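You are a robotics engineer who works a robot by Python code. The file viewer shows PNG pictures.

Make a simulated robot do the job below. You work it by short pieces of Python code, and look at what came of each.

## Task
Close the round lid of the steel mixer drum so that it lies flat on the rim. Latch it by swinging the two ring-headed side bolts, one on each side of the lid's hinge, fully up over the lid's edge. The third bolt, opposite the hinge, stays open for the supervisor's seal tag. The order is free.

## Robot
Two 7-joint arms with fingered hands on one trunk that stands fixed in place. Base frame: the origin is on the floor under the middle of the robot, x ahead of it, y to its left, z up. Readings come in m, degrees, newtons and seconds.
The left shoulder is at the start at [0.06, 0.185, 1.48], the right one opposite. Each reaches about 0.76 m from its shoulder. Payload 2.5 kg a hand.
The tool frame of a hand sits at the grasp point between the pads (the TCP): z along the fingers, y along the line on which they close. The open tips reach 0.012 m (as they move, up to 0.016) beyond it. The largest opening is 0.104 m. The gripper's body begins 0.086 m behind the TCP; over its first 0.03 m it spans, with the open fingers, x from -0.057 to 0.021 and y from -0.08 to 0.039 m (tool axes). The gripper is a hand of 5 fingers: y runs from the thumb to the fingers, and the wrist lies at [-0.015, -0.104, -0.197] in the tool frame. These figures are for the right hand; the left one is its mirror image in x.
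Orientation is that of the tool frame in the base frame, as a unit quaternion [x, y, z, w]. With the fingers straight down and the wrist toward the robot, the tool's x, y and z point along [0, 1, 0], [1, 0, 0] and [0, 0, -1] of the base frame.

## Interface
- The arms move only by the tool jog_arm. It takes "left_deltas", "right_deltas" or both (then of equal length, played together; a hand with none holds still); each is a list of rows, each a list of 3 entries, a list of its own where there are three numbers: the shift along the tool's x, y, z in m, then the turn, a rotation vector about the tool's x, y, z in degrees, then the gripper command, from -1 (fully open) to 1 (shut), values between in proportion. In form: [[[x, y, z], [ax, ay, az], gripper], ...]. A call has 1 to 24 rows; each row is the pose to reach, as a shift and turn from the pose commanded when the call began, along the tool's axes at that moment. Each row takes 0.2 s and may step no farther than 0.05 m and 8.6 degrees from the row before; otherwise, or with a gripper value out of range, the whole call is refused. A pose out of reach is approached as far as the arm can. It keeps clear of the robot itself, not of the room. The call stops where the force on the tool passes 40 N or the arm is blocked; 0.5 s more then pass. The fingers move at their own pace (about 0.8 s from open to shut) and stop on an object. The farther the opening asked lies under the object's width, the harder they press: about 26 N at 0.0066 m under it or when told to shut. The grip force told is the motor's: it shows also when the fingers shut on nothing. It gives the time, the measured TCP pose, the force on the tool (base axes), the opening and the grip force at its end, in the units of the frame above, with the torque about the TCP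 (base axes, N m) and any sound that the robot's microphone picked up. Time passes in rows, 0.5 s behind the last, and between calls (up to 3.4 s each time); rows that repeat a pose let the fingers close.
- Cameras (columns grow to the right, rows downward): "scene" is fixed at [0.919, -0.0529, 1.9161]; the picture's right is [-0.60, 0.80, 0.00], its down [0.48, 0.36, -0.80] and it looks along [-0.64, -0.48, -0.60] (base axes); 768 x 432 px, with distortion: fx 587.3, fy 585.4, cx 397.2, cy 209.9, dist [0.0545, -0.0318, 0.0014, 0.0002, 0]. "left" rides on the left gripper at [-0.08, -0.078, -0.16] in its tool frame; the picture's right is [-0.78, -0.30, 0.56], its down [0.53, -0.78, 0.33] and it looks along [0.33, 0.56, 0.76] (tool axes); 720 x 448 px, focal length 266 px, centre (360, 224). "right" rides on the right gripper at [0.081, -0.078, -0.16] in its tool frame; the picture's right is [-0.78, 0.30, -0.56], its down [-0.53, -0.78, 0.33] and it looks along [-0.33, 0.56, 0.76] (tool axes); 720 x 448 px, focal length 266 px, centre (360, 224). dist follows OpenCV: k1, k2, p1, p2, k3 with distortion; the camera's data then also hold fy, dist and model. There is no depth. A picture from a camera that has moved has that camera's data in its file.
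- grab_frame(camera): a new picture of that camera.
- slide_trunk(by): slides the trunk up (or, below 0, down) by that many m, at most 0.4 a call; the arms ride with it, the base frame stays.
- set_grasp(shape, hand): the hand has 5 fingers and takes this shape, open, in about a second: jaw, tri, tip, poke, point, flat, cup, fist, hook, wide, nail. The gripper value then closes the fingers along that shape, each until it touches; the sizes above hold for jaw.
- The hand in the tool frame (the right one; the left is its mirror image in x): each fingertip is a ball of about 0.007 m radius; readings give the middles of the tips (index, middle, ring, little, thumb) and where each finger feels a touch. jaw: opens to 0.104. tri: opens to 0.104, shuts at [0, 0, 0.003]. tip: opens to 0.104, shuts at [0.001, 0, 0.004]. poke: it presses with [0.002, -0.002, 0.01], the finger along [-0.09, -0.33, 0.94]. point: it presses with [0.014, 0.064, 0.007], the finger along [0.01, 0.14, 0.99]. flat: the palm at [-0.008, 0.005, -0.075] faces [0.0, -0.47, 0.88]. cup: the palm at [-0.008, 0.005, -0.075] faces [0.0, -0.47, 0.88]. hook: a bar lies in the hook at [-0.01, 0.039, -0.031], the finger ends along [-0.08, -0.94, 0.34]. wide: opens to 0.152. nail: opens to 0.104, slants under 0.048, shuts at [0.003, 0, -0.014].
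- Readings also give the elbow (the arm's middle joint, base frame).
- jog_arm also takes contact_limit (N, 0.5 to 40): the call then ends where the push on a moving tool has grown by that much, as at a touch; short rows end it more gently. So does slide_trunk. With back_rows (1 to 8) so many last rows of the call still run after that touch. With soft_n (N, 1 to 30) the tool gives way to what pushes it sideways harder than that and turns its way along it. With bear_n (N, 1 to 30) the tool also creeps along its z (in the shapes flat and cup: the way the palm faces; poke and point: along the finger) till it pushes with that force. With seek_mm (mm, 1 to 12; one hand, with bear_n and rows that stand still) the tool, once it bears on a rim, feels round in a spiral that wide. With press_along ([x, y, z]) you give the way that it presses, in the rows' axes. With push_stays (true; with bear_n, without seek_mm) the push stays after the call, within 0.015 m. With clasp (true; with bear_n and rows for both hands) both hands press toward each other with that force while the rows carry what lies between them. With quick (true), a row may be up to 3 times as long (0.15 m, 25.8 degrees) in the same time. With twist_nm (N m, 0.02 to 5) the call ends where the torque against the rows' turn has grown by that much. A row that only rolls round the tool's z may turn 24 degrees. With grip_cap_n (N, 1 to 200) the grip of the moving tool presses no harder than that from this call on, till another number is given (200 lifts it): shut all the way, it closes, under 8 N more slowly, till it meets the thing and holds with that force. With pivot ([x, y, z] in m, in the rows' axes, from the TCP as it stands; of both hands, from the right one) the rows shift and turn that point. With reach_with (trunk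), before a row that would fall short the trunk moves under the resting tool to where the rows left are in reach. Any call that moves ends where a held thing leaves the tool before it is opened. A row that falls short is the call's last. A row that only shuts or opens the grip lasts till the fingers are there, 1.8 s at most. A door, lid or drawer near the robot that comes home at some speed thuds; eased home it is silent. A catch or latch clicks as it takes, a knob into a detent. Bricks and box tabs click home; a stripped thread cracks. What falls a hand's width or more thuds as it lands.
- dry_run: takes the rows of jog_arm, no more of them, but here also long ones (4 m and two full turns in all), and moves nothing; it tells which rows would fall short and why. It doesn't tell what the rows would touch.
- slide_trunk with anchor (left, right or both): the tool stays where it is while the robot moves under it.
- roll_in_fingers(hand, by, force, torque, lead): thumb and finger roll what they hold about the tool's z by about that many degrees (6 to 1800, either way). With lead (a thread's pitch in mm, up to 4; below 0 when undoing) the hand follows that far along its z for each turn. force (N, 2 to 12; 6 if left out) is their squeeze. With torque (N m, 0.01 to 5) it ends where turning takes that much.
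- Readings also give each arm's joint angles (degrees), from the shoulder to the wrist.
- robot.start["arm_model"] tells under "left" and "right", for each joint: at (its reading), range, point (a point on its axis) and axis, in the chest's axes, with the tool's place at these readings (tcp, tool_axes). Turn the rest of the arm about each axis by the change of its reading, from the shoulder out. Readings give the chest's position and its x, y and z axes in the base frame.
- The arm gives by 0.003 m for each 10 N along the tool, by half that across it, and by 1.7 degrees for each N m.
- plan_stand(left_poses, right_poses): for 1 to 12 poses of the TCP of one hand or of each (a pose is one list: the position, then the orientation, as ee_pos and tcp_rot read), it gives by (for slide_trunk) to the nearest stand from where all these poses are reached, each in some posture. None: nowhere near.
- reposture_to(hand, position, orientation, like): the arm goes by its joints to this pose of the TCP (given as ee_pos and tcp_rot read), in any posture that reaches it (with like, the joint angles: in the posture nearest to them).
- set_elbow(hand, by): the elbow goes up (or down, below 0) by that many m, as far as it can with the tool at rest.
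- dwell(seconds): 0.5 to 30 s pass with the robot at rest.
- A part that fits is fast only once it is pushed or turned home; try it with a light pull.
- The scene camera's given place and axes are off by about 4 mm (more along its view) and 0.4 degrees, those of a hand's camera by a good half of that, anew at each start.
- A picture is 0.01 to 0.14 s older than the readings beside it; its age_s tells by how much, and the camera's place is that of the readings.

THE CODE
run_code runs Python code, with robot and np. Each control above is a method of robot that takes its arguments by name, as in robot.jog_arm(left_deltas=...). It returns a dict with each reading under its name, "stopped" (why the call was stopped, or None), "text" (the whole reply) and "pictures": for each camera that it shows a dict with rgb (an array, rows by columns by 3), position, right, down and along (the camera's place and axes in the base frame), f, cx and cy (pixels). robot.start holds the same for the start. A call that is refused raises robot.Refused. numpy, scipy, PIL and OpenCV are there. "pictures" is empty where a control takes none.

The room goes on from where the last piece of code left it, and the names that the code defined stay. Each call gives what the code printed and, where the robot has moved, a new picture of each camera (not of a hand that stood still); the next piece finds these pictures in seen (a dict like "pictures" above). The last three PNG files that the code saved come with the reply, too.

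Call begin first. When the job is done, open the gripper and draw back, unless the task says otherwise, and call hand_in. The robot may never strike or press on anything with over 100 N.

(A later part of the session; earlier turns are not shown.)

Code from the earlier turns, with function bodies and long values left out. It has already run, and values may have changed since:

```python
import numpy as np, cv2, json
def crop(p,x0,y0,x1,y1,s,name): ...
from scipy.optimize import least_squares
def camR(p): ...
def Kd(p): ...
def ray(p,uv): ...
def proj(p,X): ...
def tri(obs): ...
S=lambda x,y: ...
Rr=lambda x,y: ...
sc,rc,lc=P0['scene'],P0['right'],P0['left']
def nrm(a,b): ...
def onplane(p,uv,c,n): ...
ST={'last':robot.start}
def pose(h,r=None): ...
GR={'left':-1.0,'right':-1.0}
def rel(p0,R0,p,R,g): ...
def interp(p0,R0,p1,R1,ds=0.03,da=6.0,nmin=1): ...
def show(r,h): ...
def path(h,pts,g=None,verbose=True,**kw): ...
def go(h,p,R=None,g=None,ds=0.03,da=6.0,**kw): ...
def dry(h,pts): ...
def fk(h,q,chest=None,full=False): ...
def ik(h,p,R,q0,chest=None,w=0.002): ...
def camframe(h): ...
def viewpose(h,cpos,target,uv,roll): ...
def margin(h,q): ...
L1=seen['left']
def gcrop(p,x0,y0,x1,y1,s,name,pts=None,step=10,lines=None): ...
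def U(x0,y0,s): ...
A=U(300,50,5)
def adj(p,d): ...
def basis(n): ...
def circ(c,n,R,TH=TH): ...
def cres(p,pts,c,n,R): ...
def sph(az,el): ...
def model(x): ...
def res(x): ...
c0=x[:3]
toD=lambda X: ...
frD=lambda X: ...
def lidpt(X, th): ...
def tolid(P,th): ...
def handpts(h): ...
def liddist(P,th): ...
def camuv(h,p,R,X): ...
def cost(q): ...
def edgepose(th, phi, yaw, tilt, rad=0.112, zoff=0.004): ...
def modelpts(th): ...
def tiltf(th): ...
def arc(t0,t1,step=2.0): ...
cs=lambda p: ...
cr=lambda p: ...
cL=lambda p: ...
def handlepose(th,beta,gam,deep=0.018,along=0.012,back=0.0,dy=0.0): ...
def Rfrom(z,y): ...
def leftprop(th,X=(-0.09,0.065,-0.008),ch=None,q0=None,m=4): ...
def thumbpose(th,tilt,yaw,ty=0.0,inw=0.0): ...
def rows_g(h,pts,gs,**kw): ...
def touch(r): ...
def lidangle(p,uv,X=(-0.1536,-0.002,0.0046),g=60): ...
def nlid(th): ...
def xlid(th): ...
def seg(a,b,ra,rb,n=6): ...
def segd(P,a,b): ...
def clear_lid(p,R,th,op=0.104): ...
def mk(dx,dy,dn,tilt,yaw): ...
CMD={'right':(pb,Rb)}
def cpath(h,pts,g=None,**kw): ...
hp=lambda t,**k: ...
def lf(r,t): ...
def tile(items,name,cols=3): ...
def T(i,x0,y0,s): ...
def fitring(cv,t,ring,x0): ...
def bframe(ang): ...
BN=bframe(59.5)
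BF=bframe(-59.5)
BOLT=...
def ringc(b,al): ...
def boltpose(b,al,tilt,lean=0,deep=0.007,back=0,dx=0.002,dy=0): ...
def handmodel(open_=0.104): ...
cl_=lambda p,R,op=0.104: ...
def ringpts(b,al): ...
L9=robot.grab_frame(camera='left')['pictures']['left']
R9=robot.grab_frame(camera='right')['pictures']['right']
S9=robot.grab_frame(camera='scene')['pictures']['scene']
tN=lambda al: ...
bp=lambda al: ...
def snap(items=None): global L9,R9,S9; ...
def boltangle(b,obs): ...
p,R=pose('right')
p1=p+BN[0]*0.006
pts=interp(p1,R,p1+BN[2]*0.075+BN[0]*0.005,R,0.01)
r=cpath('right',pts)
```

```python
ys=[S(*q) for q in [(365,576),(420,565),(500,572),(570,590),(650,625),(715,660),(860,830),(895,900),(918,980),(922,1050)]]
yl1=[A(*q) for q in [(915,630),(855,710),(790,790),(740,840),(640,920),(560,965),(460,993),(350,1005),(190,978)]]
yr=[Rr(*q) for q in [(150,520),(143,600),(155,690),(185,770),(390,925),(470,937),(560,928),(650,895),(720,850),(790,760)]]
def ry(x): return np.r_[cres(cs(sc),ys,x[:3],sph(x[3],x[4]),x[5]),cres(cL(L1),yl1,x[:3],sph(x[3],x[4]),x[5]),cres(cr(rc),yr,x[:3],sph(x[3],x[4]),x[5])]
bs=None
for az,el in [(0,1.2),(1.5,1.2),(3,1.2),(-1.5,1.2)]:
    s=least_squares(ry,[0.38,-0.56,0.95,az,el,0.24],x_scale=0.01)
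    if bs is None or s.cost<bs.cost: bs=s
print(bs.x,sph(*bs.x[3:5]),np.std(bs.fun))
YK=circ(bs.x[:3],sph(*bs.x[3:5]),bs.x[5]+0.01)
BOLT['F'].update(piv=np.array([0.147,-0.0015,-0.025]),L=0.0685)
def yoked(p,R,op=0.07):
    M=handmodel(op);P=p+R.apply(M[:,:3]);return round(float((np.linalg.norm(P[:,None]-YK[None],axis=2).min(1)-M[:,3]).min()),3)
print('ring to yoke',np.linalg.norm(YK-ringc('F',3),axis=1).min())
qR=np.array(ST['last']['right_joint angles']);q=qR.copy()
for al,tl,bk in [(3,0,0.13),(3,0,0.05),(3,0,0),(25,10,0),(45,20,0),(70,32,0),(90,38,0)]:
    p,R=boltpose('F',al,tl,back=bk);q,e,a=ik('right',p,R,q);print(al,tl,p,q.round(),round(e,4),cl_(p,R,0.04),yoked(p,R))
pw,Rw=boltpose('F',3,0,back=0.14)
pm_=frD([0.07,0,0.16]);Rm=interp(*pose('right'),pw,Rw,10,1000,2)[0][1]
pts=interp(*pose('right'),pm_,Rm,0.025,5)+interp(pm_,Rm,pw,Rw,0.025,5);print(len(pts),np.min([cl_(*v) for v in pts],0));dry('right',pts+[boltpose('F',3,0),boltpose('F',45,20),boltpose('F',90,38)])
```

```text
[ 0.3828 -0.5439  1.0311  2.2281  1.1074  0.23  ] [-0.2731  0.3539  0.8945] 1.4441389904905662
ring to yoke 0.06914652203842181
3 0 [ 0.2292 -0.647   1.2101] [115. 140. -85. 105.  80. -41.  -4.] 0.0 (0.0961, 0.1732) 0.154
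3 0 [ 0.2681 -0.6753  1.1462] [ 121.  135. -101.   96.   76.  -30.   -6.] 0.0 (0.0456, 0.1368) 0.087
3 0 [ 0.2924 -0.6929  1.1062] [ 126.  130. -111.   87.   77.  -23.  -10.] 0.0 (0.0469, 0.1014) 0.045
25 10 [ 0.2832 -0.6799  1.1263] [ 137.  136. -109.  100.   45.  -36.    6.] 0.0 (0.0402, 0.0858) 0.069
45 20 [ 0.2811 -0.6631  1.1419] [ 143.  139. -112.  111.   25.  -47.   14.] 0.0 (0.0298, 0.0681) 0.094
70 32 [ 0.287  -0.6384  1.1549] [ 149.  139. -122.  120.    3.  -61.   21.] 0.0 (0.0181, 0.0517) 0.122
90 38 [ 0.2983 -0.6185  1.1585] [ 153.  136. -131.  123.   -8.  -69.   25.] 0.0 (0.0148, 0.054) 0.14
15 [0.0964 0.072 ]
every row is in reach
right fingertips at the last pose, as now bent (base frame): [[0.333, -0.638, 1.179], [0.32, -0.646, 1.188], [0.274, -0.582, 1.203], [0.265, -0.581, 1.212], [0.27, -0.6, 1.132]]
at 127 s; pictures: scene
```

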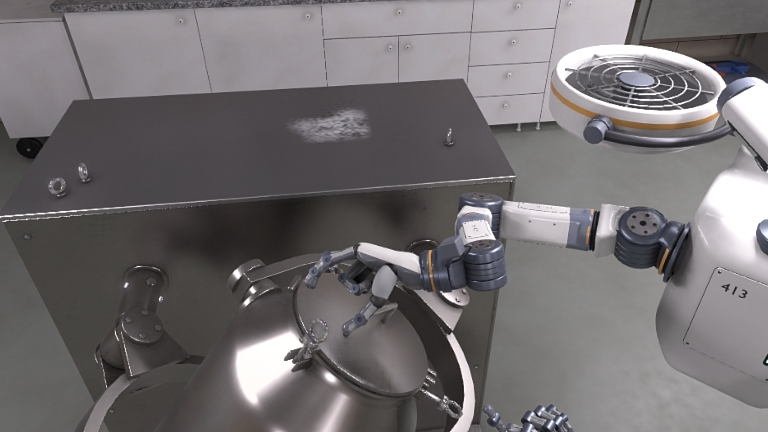

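```python
r=path('right',pts)
pg,Rg=boltpose('F',3,0,back=0.05)
r=go('right',pg,Rg,g=-0.25,ds=0.015)
snap()
u=[proj(p_,ringc('F',3))[0] for p_ in (cr(R9),cL(L9),cs(S9))];print(u)
tile([(cr(R9),u[0][0],u[0][1],50,ringpts('F',2.7)),(cL(L9),u[1][0],u[1][1],40,ringpts('F',2.7)),(cs(S9),u[2][0],u[2][1],30,ringpts('F',2.7))],'a.png')
```

```text
t 131.4 stop None | right [ 0.2213 -0.6422  1.2192] [0.846, 0.429, 0.142, 0.281] F [0.0, 0.2, 0.1] T [0.01, -0.02, -0.01] gap 0.0722 gf 0.0
   q [-19.1, 43.4, 94.2, 105.6, 60.9, -77.0, -17.3] elbow [-0.0014, -0.3845, 1.1085] chest [0.0, -0.0, 1.2816]
t 133.2 stop None | right [ 0.27   -0.6736  1.1455] [0.847, 0.429, 0.143, 0.28] F [-0.5, 0.3, 0.0] T [0.01, -0.01, 0.0] gap 0.0648 gf 0.0
   q [-13.8, 39.5, 80.2, 95.5, 57.3, -61.8, -24.4] elbow [0.0189, -0.3725, 1.0909] chest [0.0001, -0.0002, 1.2816]
[array([329.6456, 287.6292]), array([296.6013, 142.9611]), array([330.4846, 261.2389])]
279 237 4.8
256 102 6.0
300 231 8.0
at 133 s; pictures: scene, right, a.png
```

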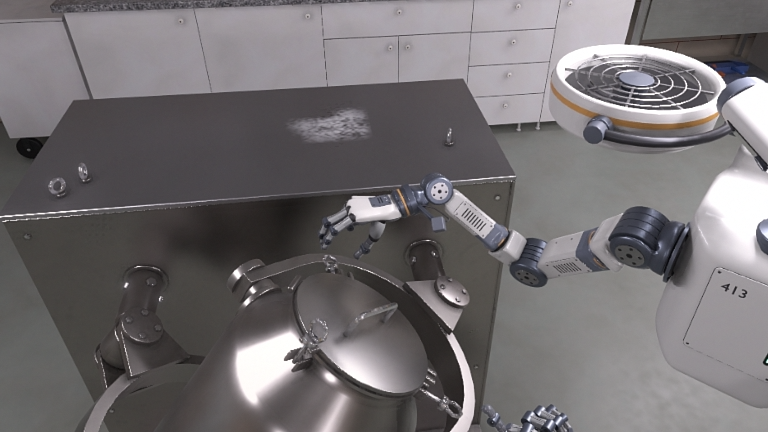

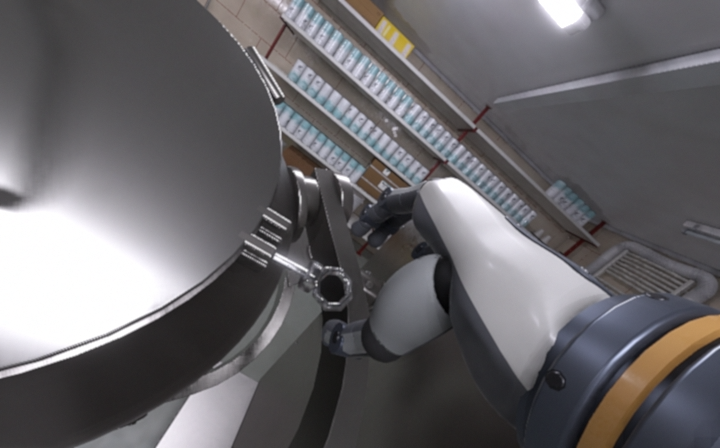

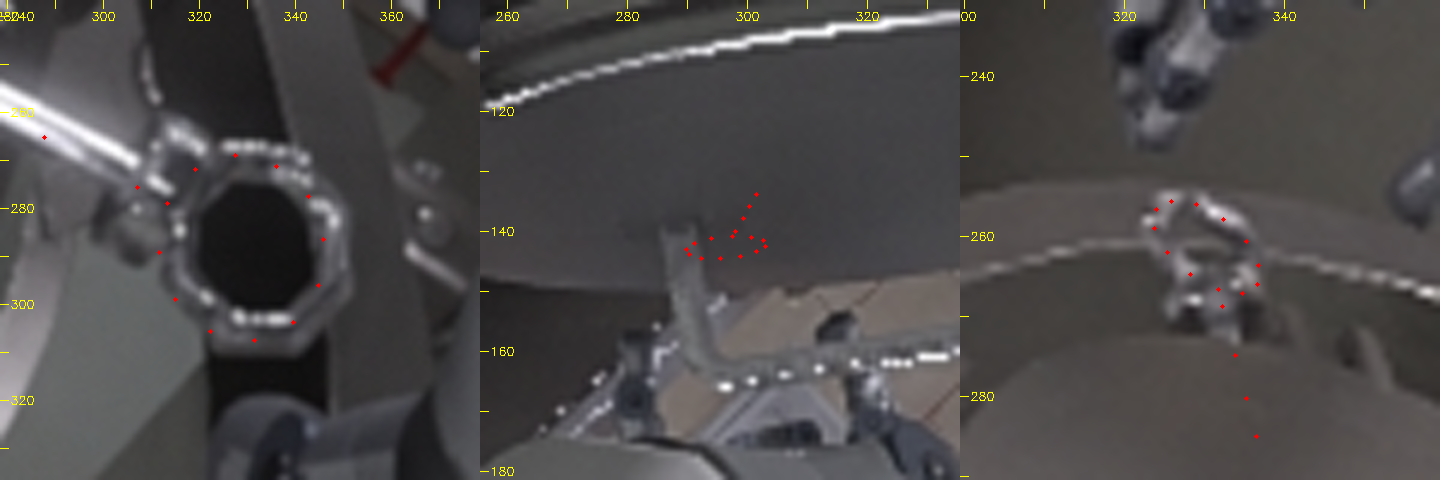

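```python
r=robot.set_elbow(hand='right',by=0.10);ST['last']=r;show(r,'right')
tF=lambda al:np.interp(al,[3,25,45,70,90,100],[0,9,19,30,36,36])
bq=lambda al,**k:boltpose('F',al,tF(al),deep=0.006,dx=0.0,**k)
q=np.array(r['right_joint angles'])
for al in [3,25,45,70,90]:
    q,e,a=ik('right',*bq(al),q);print(al,q.round(),fk('right',q,full=True)[2][[3,5]].ravel())
dry('right',[bq(a) for a in [3,15,30,45,60,75,90]])
pg,Rg=bq(3)
r=go('right',pg,Rg,ds=0.008,contact_limit=4)
CMD['right']=(pg,Rg)
if not r['stopped']:
    r=cpath('right',[(pg,Rg)]*8,g=0.65,grip_cap_n=8);print(r['right_fingertips'])
snap()
tile([(cr(R9),355,270,70),(cL(L9),296,150,40),(cs(S9),335,255,30)],'a.png')
```

```text
t 134.8 stop None | right [ 0.2695 -0.6733  1.1459] [0.847, 0.428, 0.143, 0.28] F [0.1, 0.3, 0.2] T [0.01, 0.01, -0.01] gap 0.0648 gf 0.1
   q [-59.3, 46.0, 79.1, 95.6, 74.6, -29.7, -4.7] elbow [-0.0884, -0.3906, 1.1871] chest [-0.0005, 0.0008, 1.28]
3 [-54.  50.  69.  86.  79. -23. -12.] [-0.0651 -0.4035  1.1813  0.1187 -0.5872  1.2019]
25 [-45.  44.  71.  99.  49. -35.   5.] [-0.0625 -0.3869  1.1481  0.1278 -0.5489  1.2223]
45 [-38.  42.  69. 110.  27. -46.  13.] [-0.0511 -0.3776  1.1262  0.1486 -0.5064  1.2336]
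70 [-32.  42.  60. 119.   7. -59.  20.] [-0.0337 -0.3768  1.114   0.1821 -0.4571  1.2364]
90 [-29.  44.  52. 123.  -5. -68.  24.] [-0.0184 -0.382   1.1122  0.2089 -0.4259  1.2322]
every row is in reach
right fingertips at the last pose, as now bent (base frame): [[0.33, -0.639, 1.179], [0.317, -0.646, 1.187], [0.272, -0.587, 1.204], [0.263, -0.587, 1.213], [0.273, -0.604, 1.135]]
t 137.1 stop None | right [ 0.2941 -0.6959  1.1092] [0.845, 0.43, 0.144, 0.285] F [-0.2, 0.1, -0.1] T [0.0, 0.01, 0.01] gap 0.0648 gf 0.1
   q [-46.4, 48.6, 69.0, 85.8, 75.6, -27.5, -14.7] elbow [-0.0523, -0.4006, 1.165] chest [-0.0001, 0.0005, 1.2823]
t 139.9 stop None | right [ 0.2914 -0.6958  1.1064] [0.846, 0.429, 0.143, 0.283] F [-2.5, 1.7, -0.7] T [-0.04, -0.03, 0.02] gap 0.0231 gf 8.0
   q [-46.4, 48.4, 68.9, 85.9, 75.6, -27.4, -14.8] elbow [-0.0547, -0.3984, 1.1637] chest [-0.0003, 0.0003, 1.2823]
   left_mean force [0.03, -0.01, -0.02]
   right_mean force [-1.77, 1.25, -0.22]
   right_touch [[0.0083, 0.0149, -0.0072], None, None, None, [0.0013, -0.0192, -0.0081]]
   cmd-meas [-0.0006  0.0017  0.0006]
[[0.0079, 0.0134, 0.0035], [-0.0096, 0.0129, 0.002], [-0.0247, -0.0059, -0.0662], [-0.0373, -0.0055, -0.0713], [0.0001, -0.0205, 0.0034]]
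285 200 3.4285714285714284
256 110 6.0
305 225 8.0
at 140 s; pictures: scene, right, a.png
```

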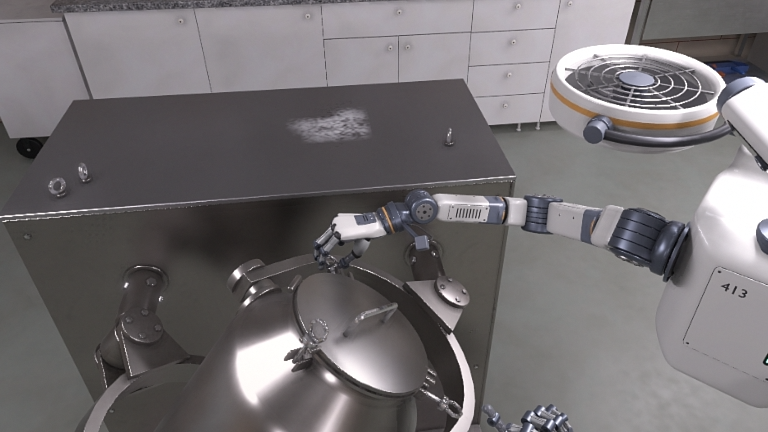

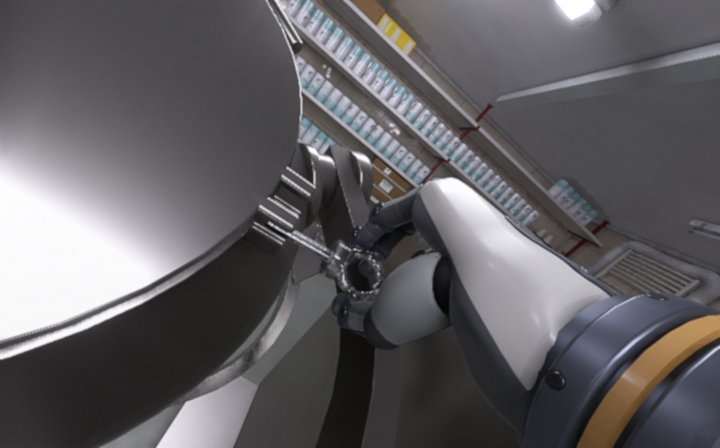

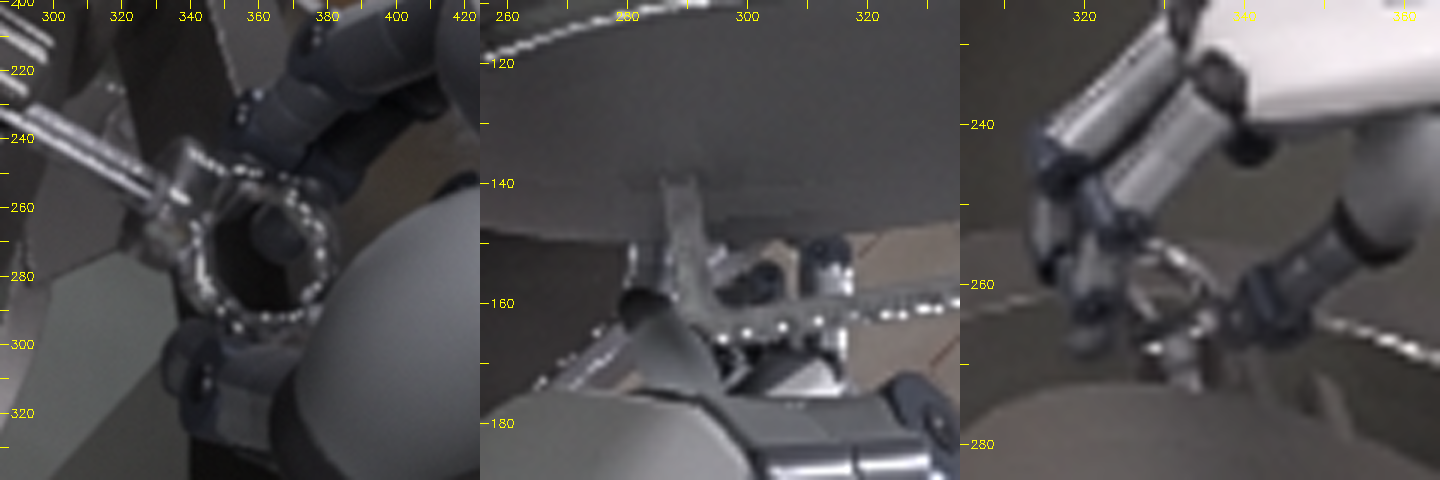

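```python
pts=[bq(a,dy=-0.002) for a in np.linspace(3,48,13)[1:]]
r=cpath('right',pts,contact_limit=10)
snap();print(r['right_fingertips'])
tile([(cr(R9),355,270,70,ringpts('F',48)),(cL(L9),296,160,40,ringpts('F',48)),(cs(S9),340,255,30,ringpts('F',48))],'a.png')
```

```text
t 142.8 stop None | right [ 0.2817 -0.6624  1.1452] [0.858, 0.371, -0.004, 0.354] F [0.2, -3.0, -0.5] T [0.01, 0.05, 0.04] gap 0.018 gf 2.9
   q [-36.5, 41.3, 67.7, 110.9, 24.4, -47.6, 14.2] elbow [-0.0457, -0.3766, 1.1233] chest [-0.0002, 0.0001, 1.2824]
   right_touch [[0.0098, 0.016, -0.0088], None, None, None, [0.0021, -0.0199, -0.0124]]
   cmd-meas [-0.0033  0.0026 -0.0012]
[[0.0081, 0.0141, 0.0034], [-0.0092, 0.0102, 0.0016], [-0.0247, -0.0059, -0.0662], [-0.0373, -0.0055, -0.0713], [-0.0012, -0.0179, 0.0028]]
285 200 3.4285714285714284
256 120 6.0
310 225 8.0
at 143 s; pictures: scene, right, a.png
```

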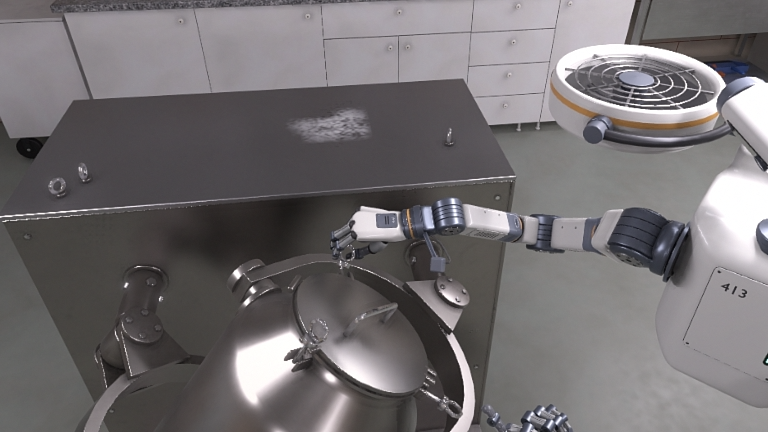

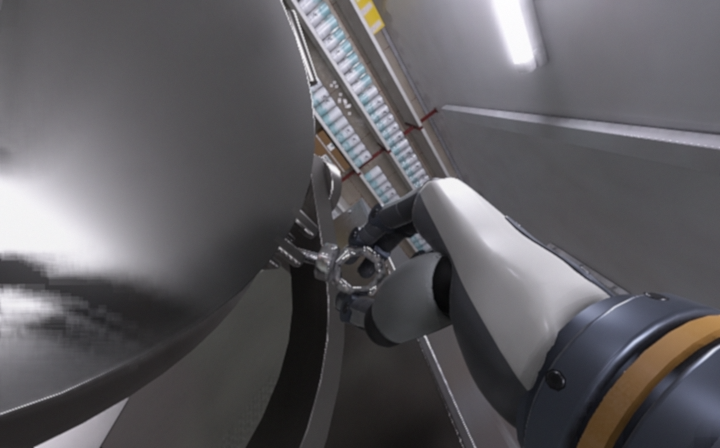

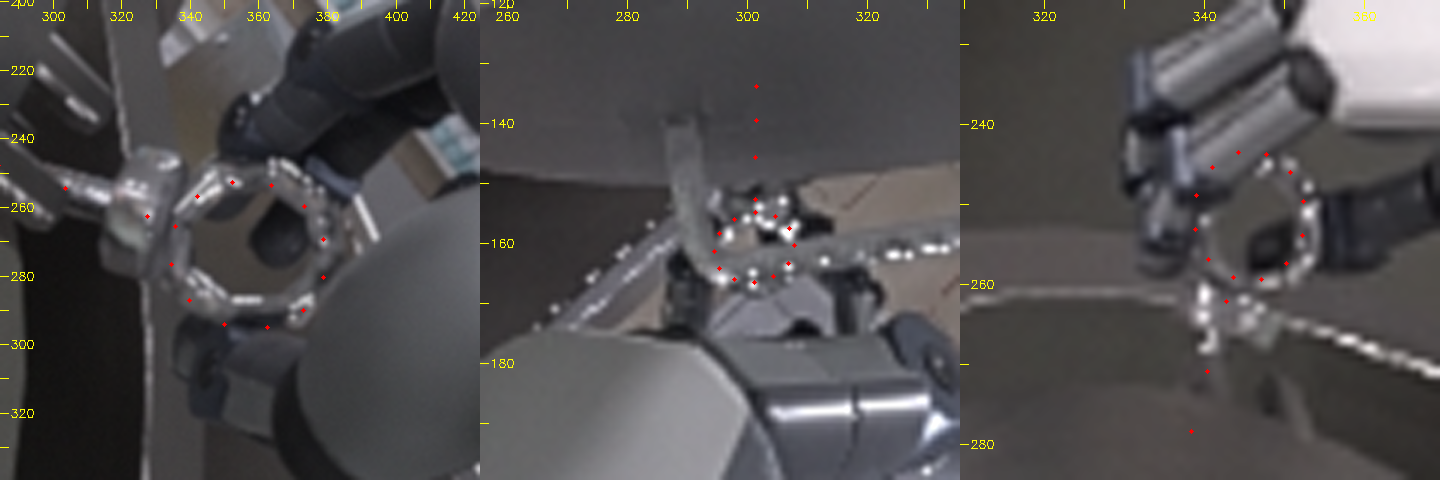

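```python
pts=[bq(a,dy=-0.002) for a in np.linspace(48,96,21)[1:]]
print([cl_(*q,0.02) for q in pts[-5:]])
r=cpath('right',pts,contact_limit=7)
p,R=pose('right');print('tcp in bolt frame',BF@(p-c0),'F',BF@np.array(r['right_wrist_force']))
snap();print(r['right_fingertips'])
tile([(cr(R9),355,270,70,ringpts('F',90)),(cL(L9),296,160,40,ringpts('F',90)),(cs(S9),350,270,30,ringpts('F',90))],'a.png')
```

```text
[(0.0134, 0.058), (0.0136, 0.0584), (0.0135, 0.0593), (0.0134, 0.0607), (0.0132, 0.0621)]
t 145.8 stop stopped in row 12 (right hand): the held thing left the tool; the commanded pose is now the measured one | right [ 0.288  -0.6358  1.1582] [0.854, 0.336, -0.083, 0.389] F [0.9, 0.2, 0.7] T [0.03, 0.0, 0.03] gap 0.0204 gf 0.1
   q [-32.1, 41.7, 59.1, 120.2, 4.6, -59.9, 21.8] elbow [-0.0326, -0.3791, 1.114] chest [-0.0003, 0.0005, 1.2819]
   heard click
   cmd-meas [0. 0. 0.]
tcp in bolt frame [ 0.1698 -0.0001  0.0354] F [-0.6947  0.9058  0.1922]
[[0.007, 0.0162, 0.0038], [-0.0092, 0.016, 0.0025], [-0.0244, -0.0069, -0.0553], [-0.0369, -0.0079, -0.0623], [-0.0005, -0.0176, 0.0034]]
285 200 3.4285714285714284
256 120 6.0
320 240 8.0
at 146 s; pictures: scene, right, a.png
```

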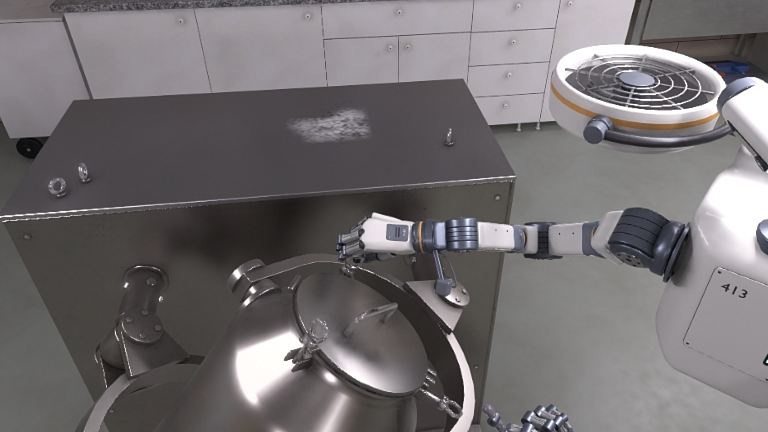

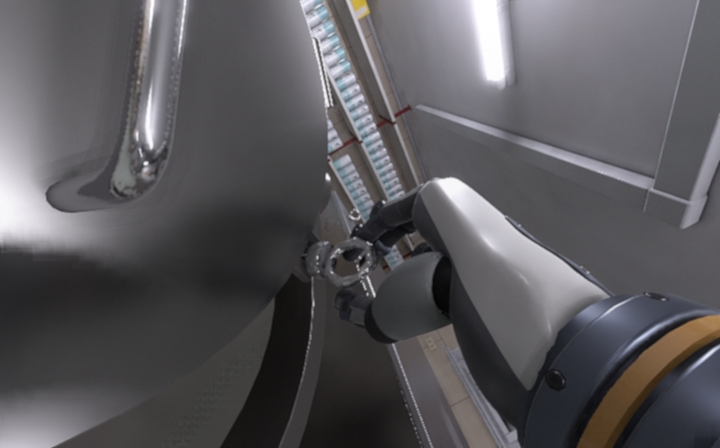

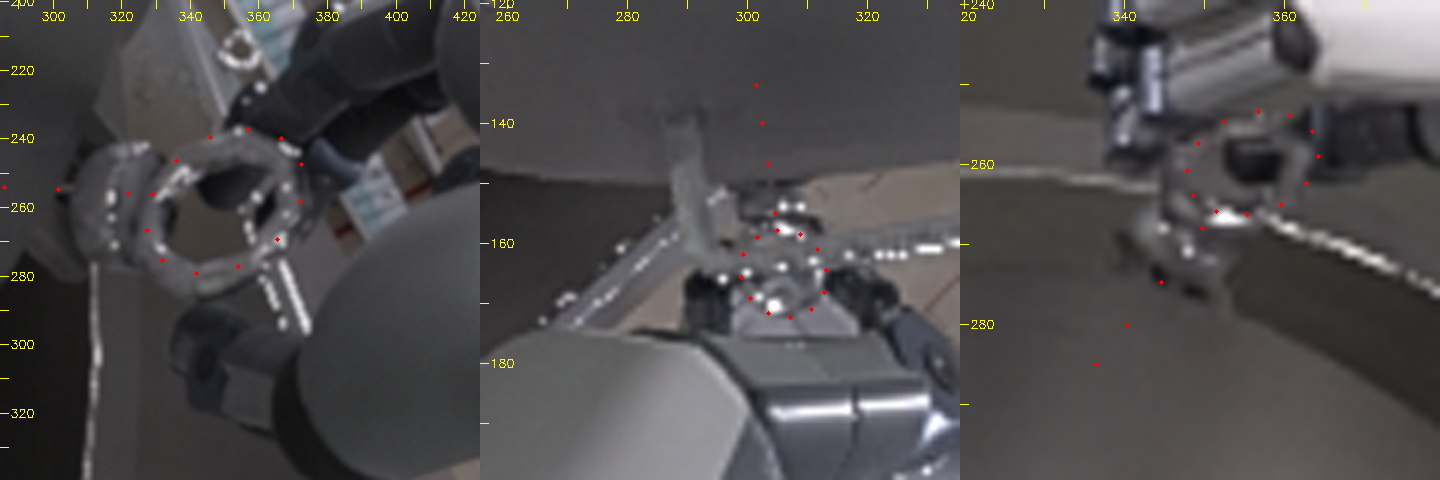

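```python
p,R=pose('right');CMD['right']=(p,R)
p=p+BF[0]*0.003
r=cpath('right',[(p,R)]*5,g=1.0)
pts=[(p-BF[0]*d+BF[2]*d*0.1,R) for d in np.arange(0.002,0.0221,0.002)]
r=cpath('right',pts,contact_limit=6)
p,R=pose('right');print('tcp in bolt frame',BF@(p-c0),'F',BF@np.array(r['right_wrist_force']))
for t_ in r.get('right_touch',[]):
    if t_: print('touch in bolt frame',BF@(p+R.apply(t_)-c0))
snap()
tile([(cr(R9),355,270,70,ringpts('F',90)),(cL(L9),296,160,40,ringpts('F',90)),(cs(S9),350,270,30,ringpts('F',90))],'a.png')
```

```text
t 147.2 stop None | right [ 0.2865 -0.6385  1.1587] [0.853, 0.337, -0.083, 0.389] F [-0.7, -1.7, -0.1] T [-0.01, 0.01, -0.03] gap 0.0044 gf 3.6
   q [-32.3, 41.6, 59.7, 119.7, 5.0, -59.3, 21.4] elbow [-0.034, -0.3776, 1.1151] chest [-0.0002, 0.0004, 1.2819]
   left_mean force [-0.05, 0.02, 0.08]
   right_mean force [-0.13, -0.44, 0.09]
   right_touch [[0.0152, 0.0179, -0.0158], None, None, None, [0.0086, -0.0121, -0.0261]]
   cmd-meas [-0.0003  0.0003 -0.0005]
t 148.6 stop stopped in row 4 (right hand): the force on the tool changed by as much as was asked; the commanded pose now lies on the row's line, as far along as the tool got | right [ 0.2867 -0.638   1.159 ] [0.855, 0.333, -0.081, 0.388] F [-1.8, -3.9, 1.6] T [0.06, -0.08, -0.04] gap 0.0007 gf 7.7
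   q [-31.6, 41.7, 59.2, 119.9, 4.4, -60.3, 21.9] elbow [-0.0288, -0.3789, 1.1125] chest [-0.0009, -0.0006, 1.2808]
   right_touch [[0.0153, 0.0175, -0.0161], None, None, None, [0.0086, -0.0136, -0.0256]]
   cmd-meas [0. 0. 0.]
tcp in bolt frame [0.1723 0.0005 0.0359] F [4.2059 1.647  0.7798]
touch in bolt frame [0.1511 0.0182 0.0421]
touch in bolt frame [ 0.1517 -0.0131  0.0534]
285 200 3.4285714285714284
256 120 6.0
320 240 8.0
at 149 s; pictures: scene, right, a.png
```

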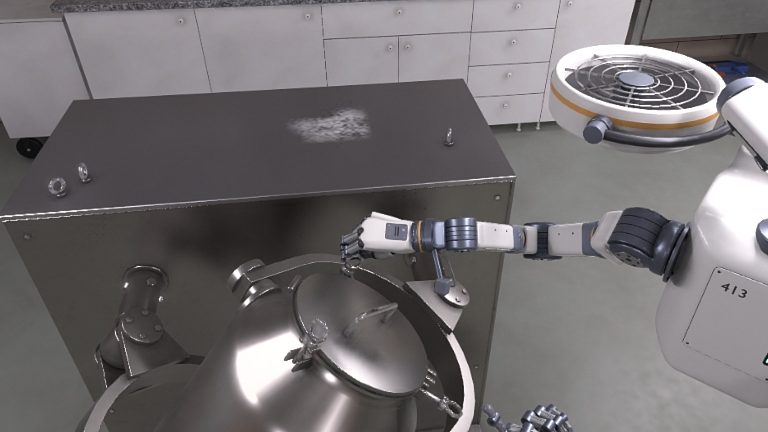

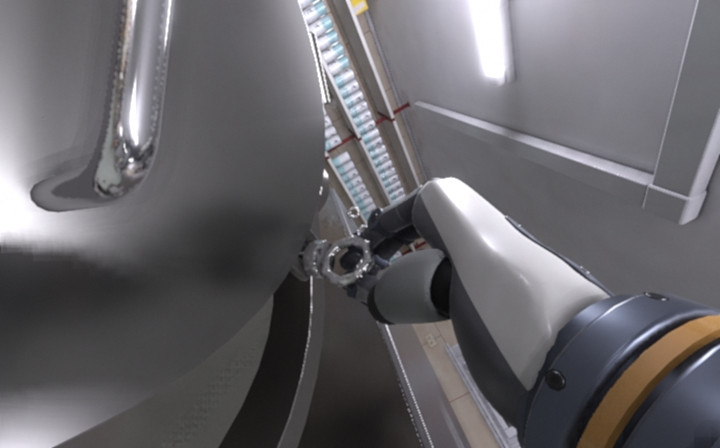

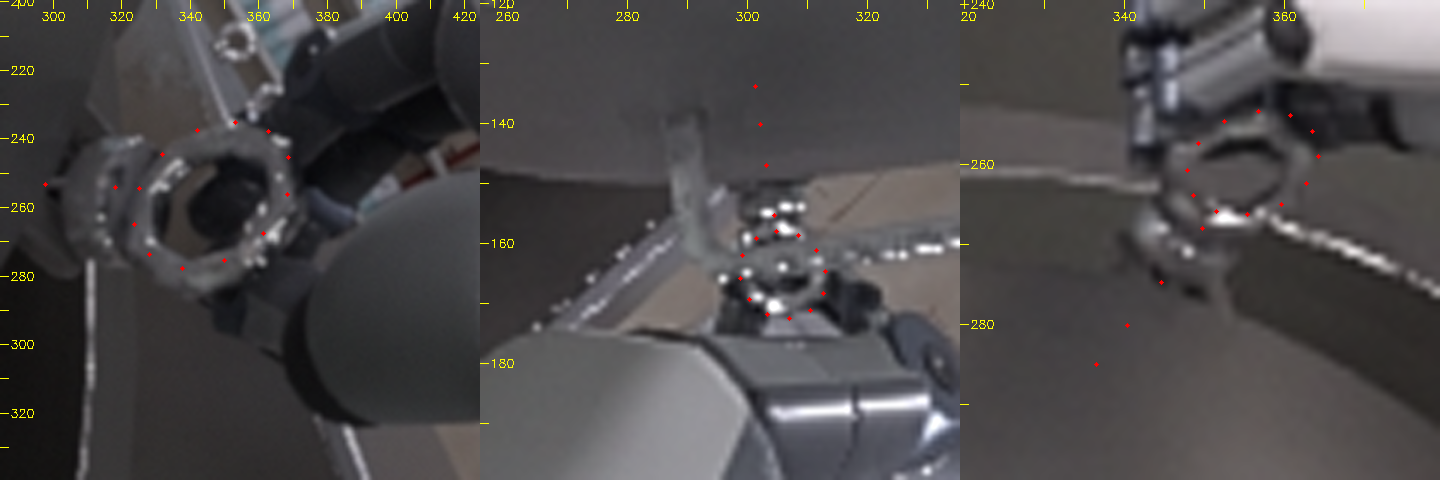

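```python
p,R=pose('right');CMD['right']=(p,R)
p1=p+BF[0]*0.008
r=cpath('right',[(p+BF[0]*0.004,R),(p1,R)])
r=cpath('right',[(p1,R)]*5,g=-0.4)
p2=p1+BF[2]*0.06+BF[0]*0.01
R3_=boltpose('F',3,0)[1];p3=p2+BF[2]*0.04+BF[0]*0.01
pts=interp(p1,R,p2,R,0.01)+interp(p2,R,p3,R3_,0.01,4);d=dry('right',pts)
if 'every row' in d['text']: r=cpath('right',pts)
snap()
u=[proj(p_,ringc('F',90)-BF[2]*0.025)[0] for p_ in (cr(R9),cL(L9),cs(S9))];print(u)
tile([(cr(R9),u[0][0],u[0][1],50,ringpts('F',90)),(cL(L9),u[1][0],u[1][1],30,ringpts('F',90)),(cs(S9),u[2][0],u[2][1],30,ringpts('F',90))],'a.png')
```

```text
t 149.4 stop None | right [ 0.2819 -0.6424  1.158 ] [0.853, 0.337, -0.085, 0.389] F [0.2, -0.5, 0.6] T [-0.02, -0.02, 0.02] gap 0.0012 gf 7.8
   q [-32.7, 41.4, 60.8, 119.1, 5.9, -58.5, 20.5] elbow [-0.0344, -0.3733, 1.1145] chest [-0.0004, -0.0001, 1.2808]
   cmd-meas [ 0.0001 -0.0021  0.001 ]
t 151.3 stop None | right [ 0.2822 -0.6427  1.1578] [0.853, 0.337, -0.084, 0.389] F [0.7, -0.6, -0.1] T [0.04, -0.01, 0.0] gap 0.0709 gf 0.2
   q [-32.6, 41.4, 60.7, 119.0, 5.8, -58.5, 20.5] elbow [-0.0344, -0.3733, 1.1145] chest [-0.0004, -0.0002, 1.2808]
   left_mean force [0.07, 0.04, 0.25]
   right_mean force [-0.24, 0.0, -0.03]
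   cmd-meas [-0.0002 -0.0018  0.0012]
every row is in reach
right fingertips at the last pose, as now bent (base frame): [[0.257, -0.641, 1.262], [0.246, -0.655, 1.262], [0.175, -0.623, 1.28], [0.165, -0.63, 1.284], [0.195, -0.606, 1.211]]
t 154.8 stop None | right [ 0.2215 -0.6252  1.2407] [0.844, 0.433, 0.142, 0.283] F [0.1, 0.3, 0.5] T [-0.04, 0.03, 0.01] gap 0.0709 gf 0.0
   q [-39.9, 42.9, 99.2, 109.6, 69.5, -67.0, -6.9] elbow [-0.0594, -0.3831, 1.1405] chest [0.0004, 0.0008, 1.2806]
   cmd-meas [ 0.     -0.0002 -0.0019]
[array([245.0343, 272.2306]), array([304.2158, 154.0945]), array([348.9265, 269.2317])]
195 222 4.8
274 124 8.0
318 239 8.0
at 155 s; pictures: scene, right, a.png
```

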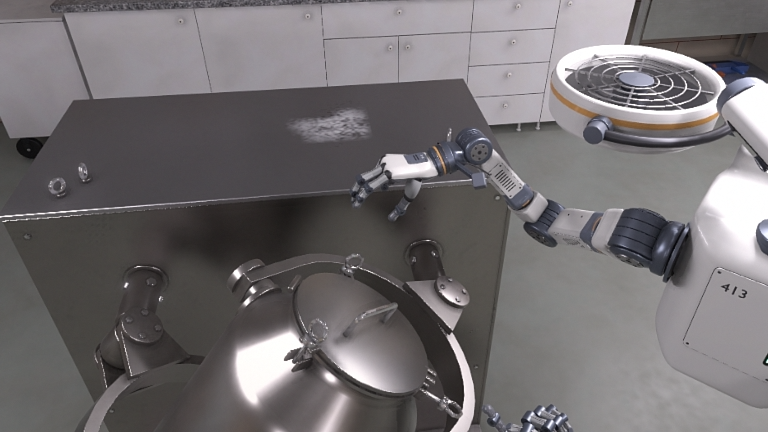

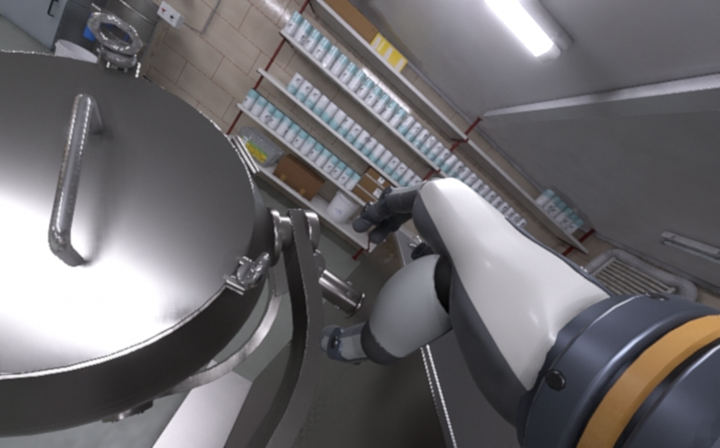

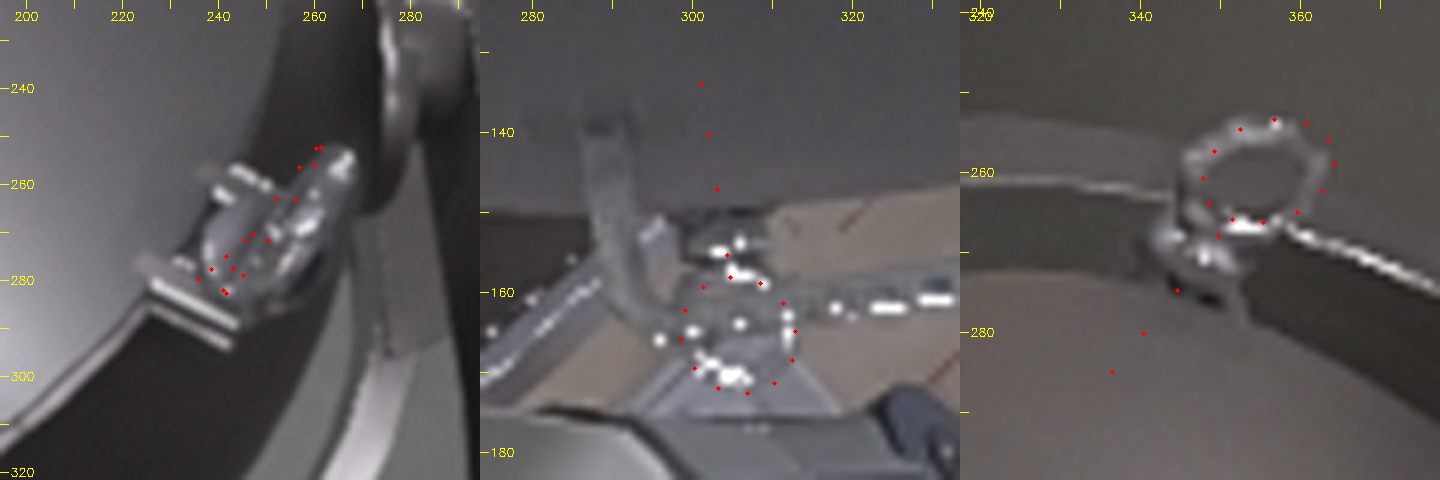

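```python
gcrop(L9,140,55,430,185,4.5,'a.png')
r=robot.slide_trunk(by=0.2);ST['last']=r
p,R=pose('left');r=go('left',p+[-0.04,0.09,0],R)
r=robot.set_grasp(shape='jaw',hand='left');ST['last']=r
r=robot.set_grasp(shape='jaw',hand='right');ST['last']=r;GR['right']=-1
p,R=pose('right');r=go('right',p+[-0.02,0.03,0.0],R,g=-1,grip_cap_n=200)
r=robot.dwell(seconds=3);ST['last']=r;show(r,'right');show(r,'left');touch(r)
snap()
gcrop(S9,240,235,490,432,4.5,'b.png')
print('third ring in scene, now vs start: mean abs diff',np.abs(S9['rgb'][385:425,420:468].astype(float)-sc['rgb'][385:425,420:468]).mean())
tile([(sc,440,400,30),(S9,440,400,30),(cr(R9),*proj(cr(R9),c0)[0],130)],'c.png')
```

```text
t 159.1 stop None | left [ 0.3955 -0.0997  1.4369] [-0.015, -0.296, 0.955, -0.002] F [0.8, 0.4, 0.1] T [-0.02, 0.0, 0.01] gap 0.0959 gf 0.0
   q [46.2, 31.8, -64.6, 100.8, -9.8, 33.9, -111.0] elbow [0.2383, 0.3144, 1.3216] chest [0.0, 0.0007, 1.4804]
t 161.8 stop None | right [ 0.2018 -0.5959  1.4402] [0.844, 0.432, 0.141, 0.283] F [0.5, 0.5, -0.2] T [0.0, -0.02, -0.01] gap 0.0964 gf 0.0
   q [-40.9, 37.9, 103.2, 117.0, 71.6, -70.1, -4.9] elbow [-0.0754, -0.3644, 1.3291] chest [0.0002, 0.0005, 1.4803]
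t 164.9 stop None | right [ 0.2019 -0.5959  1.4405] [0.844, 0.433, 0.142, 0.283] F [0.8, -0.4, 0.5] T [0.02, 0.0, 0.01] gap 0.0964 gf 0.0
   q [-41.0, 38.0, 103.2, 116.9, 71.6, -70.1, -5.0] elbow [-0.0754, -0.3644, 1.3291] chest [0.0001, 0.0006, 1.4803]
t 164.9 stop None | left [ 0.3986 -0.1001  1.4367] [-0.017, -0.295, 0.955, -0.001] F [0.1, 0.0, -0.1] T [0.02, 0.02, 0.01] gap 0.1007 gf 0.1
   q [46.2, 31.6, -64.6, 100.6, -9.8, 34.1, -111.1] elbow [0.238, 0.3128, 1.32] chest [0.0001, 0.0006, 1.4803]
   left_mean force [0.01, 0.08, 0.04]
   right_mean force [-0.06, 0.02, 0.12]
third ring in scene, now vs start: mean abs diff 6.947743055555556
410 370 8.0
410 370 8.0
0 188 1.8461538461538463
at 165 s; pictures: scene, right, left, a.png, b.png, c.png
```

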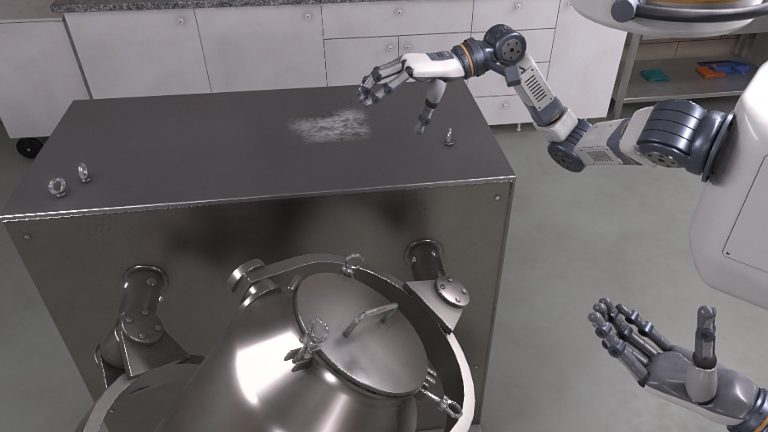

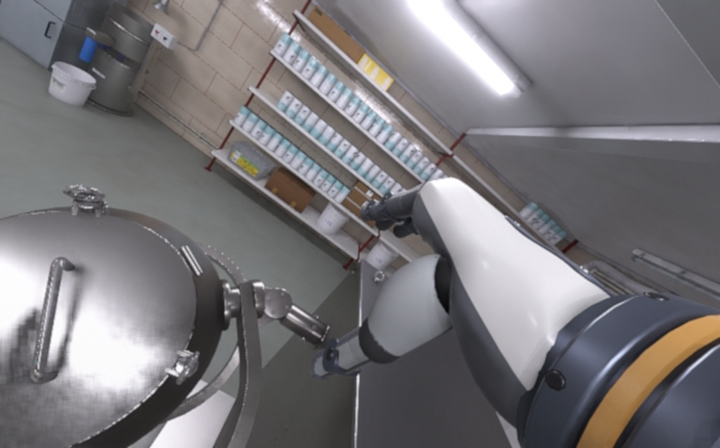

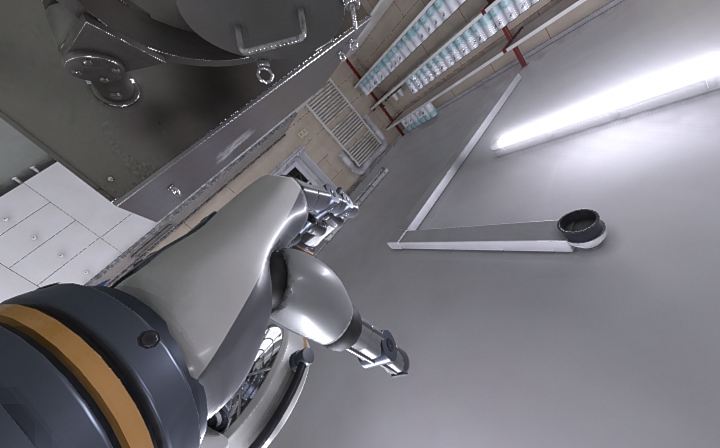

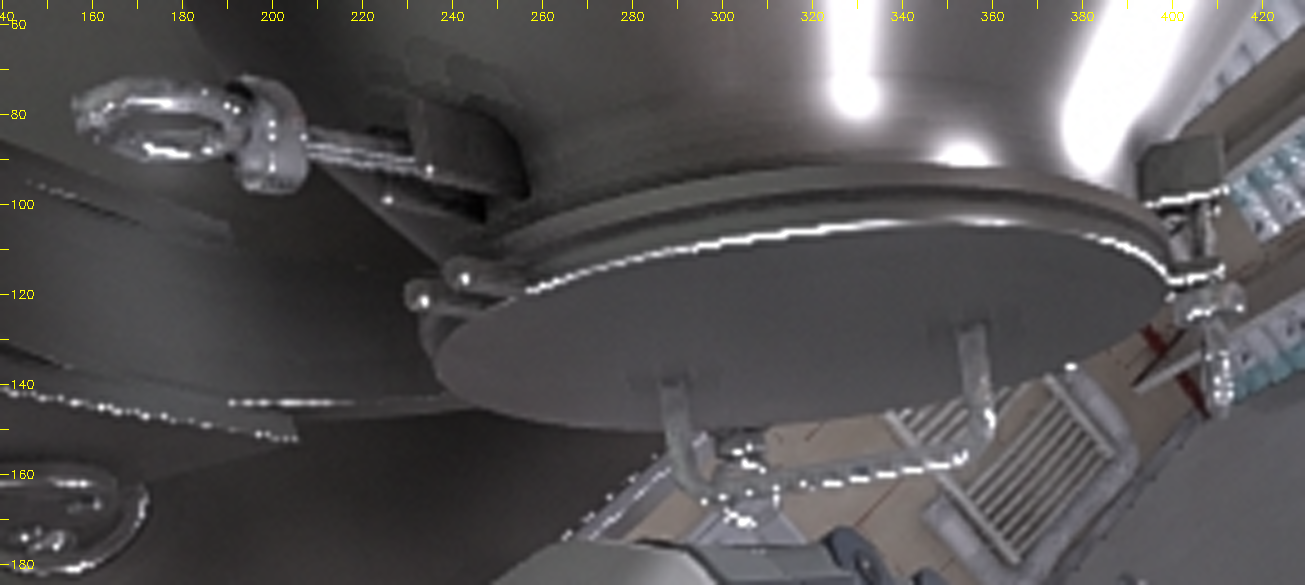

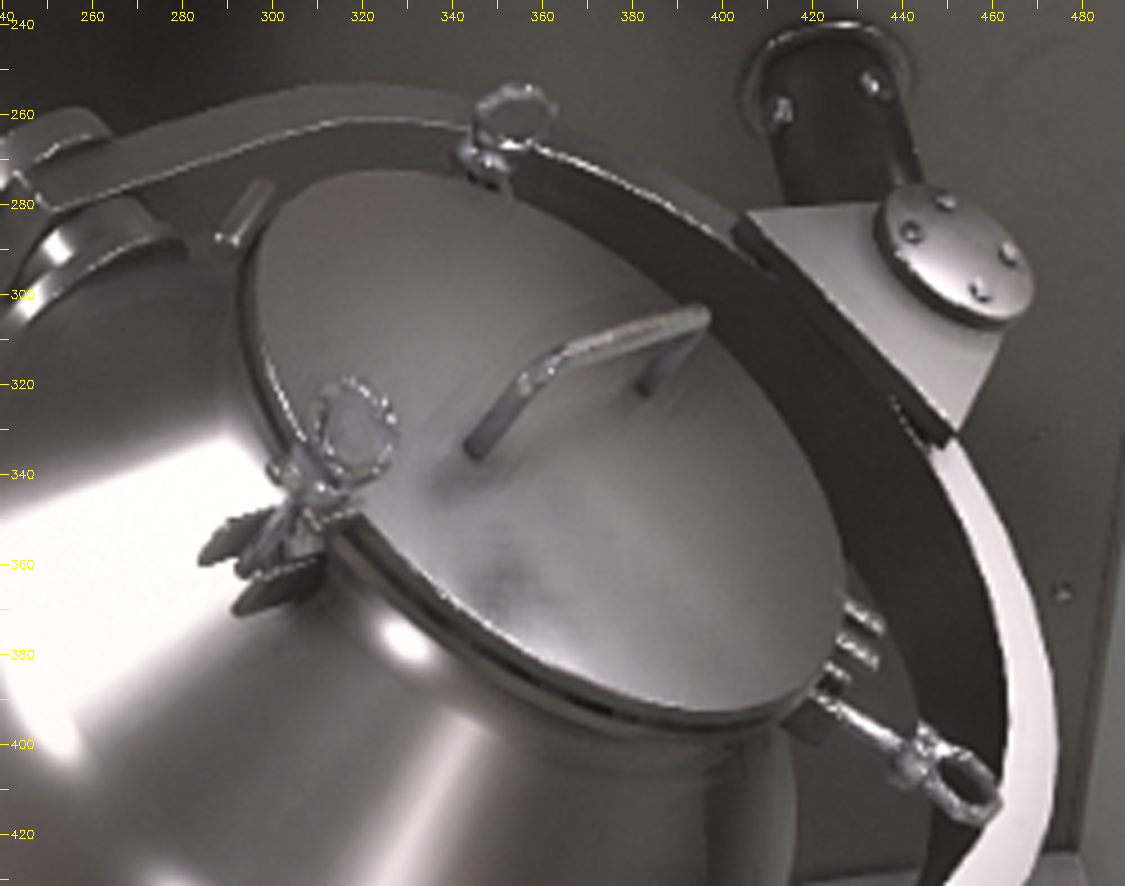

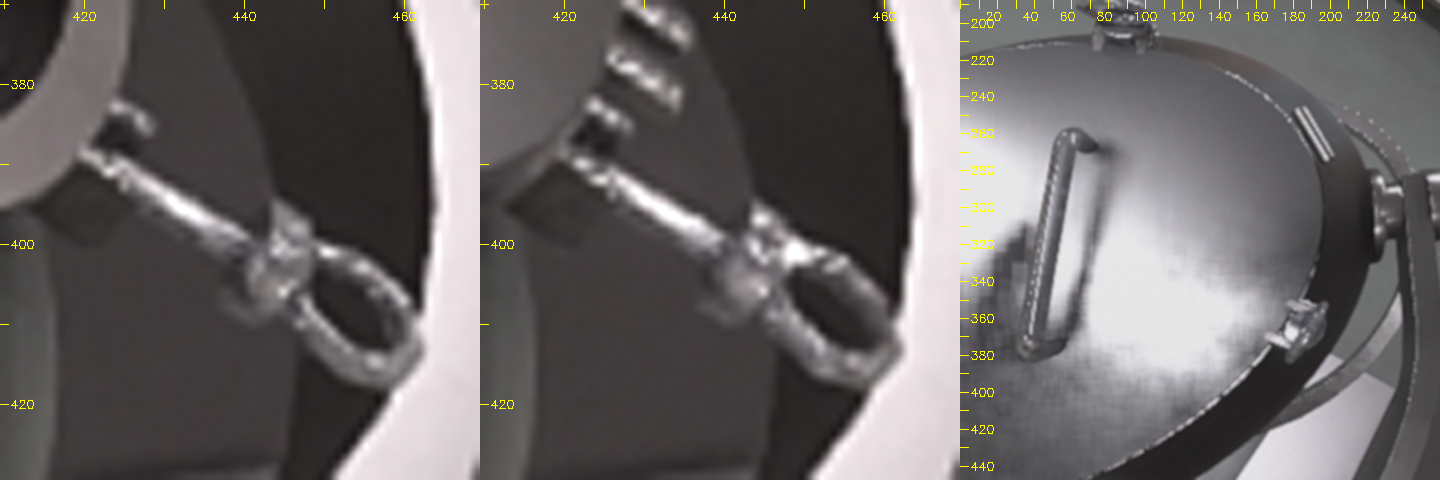

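Request:
hand_in()

```text
Handed in.
```

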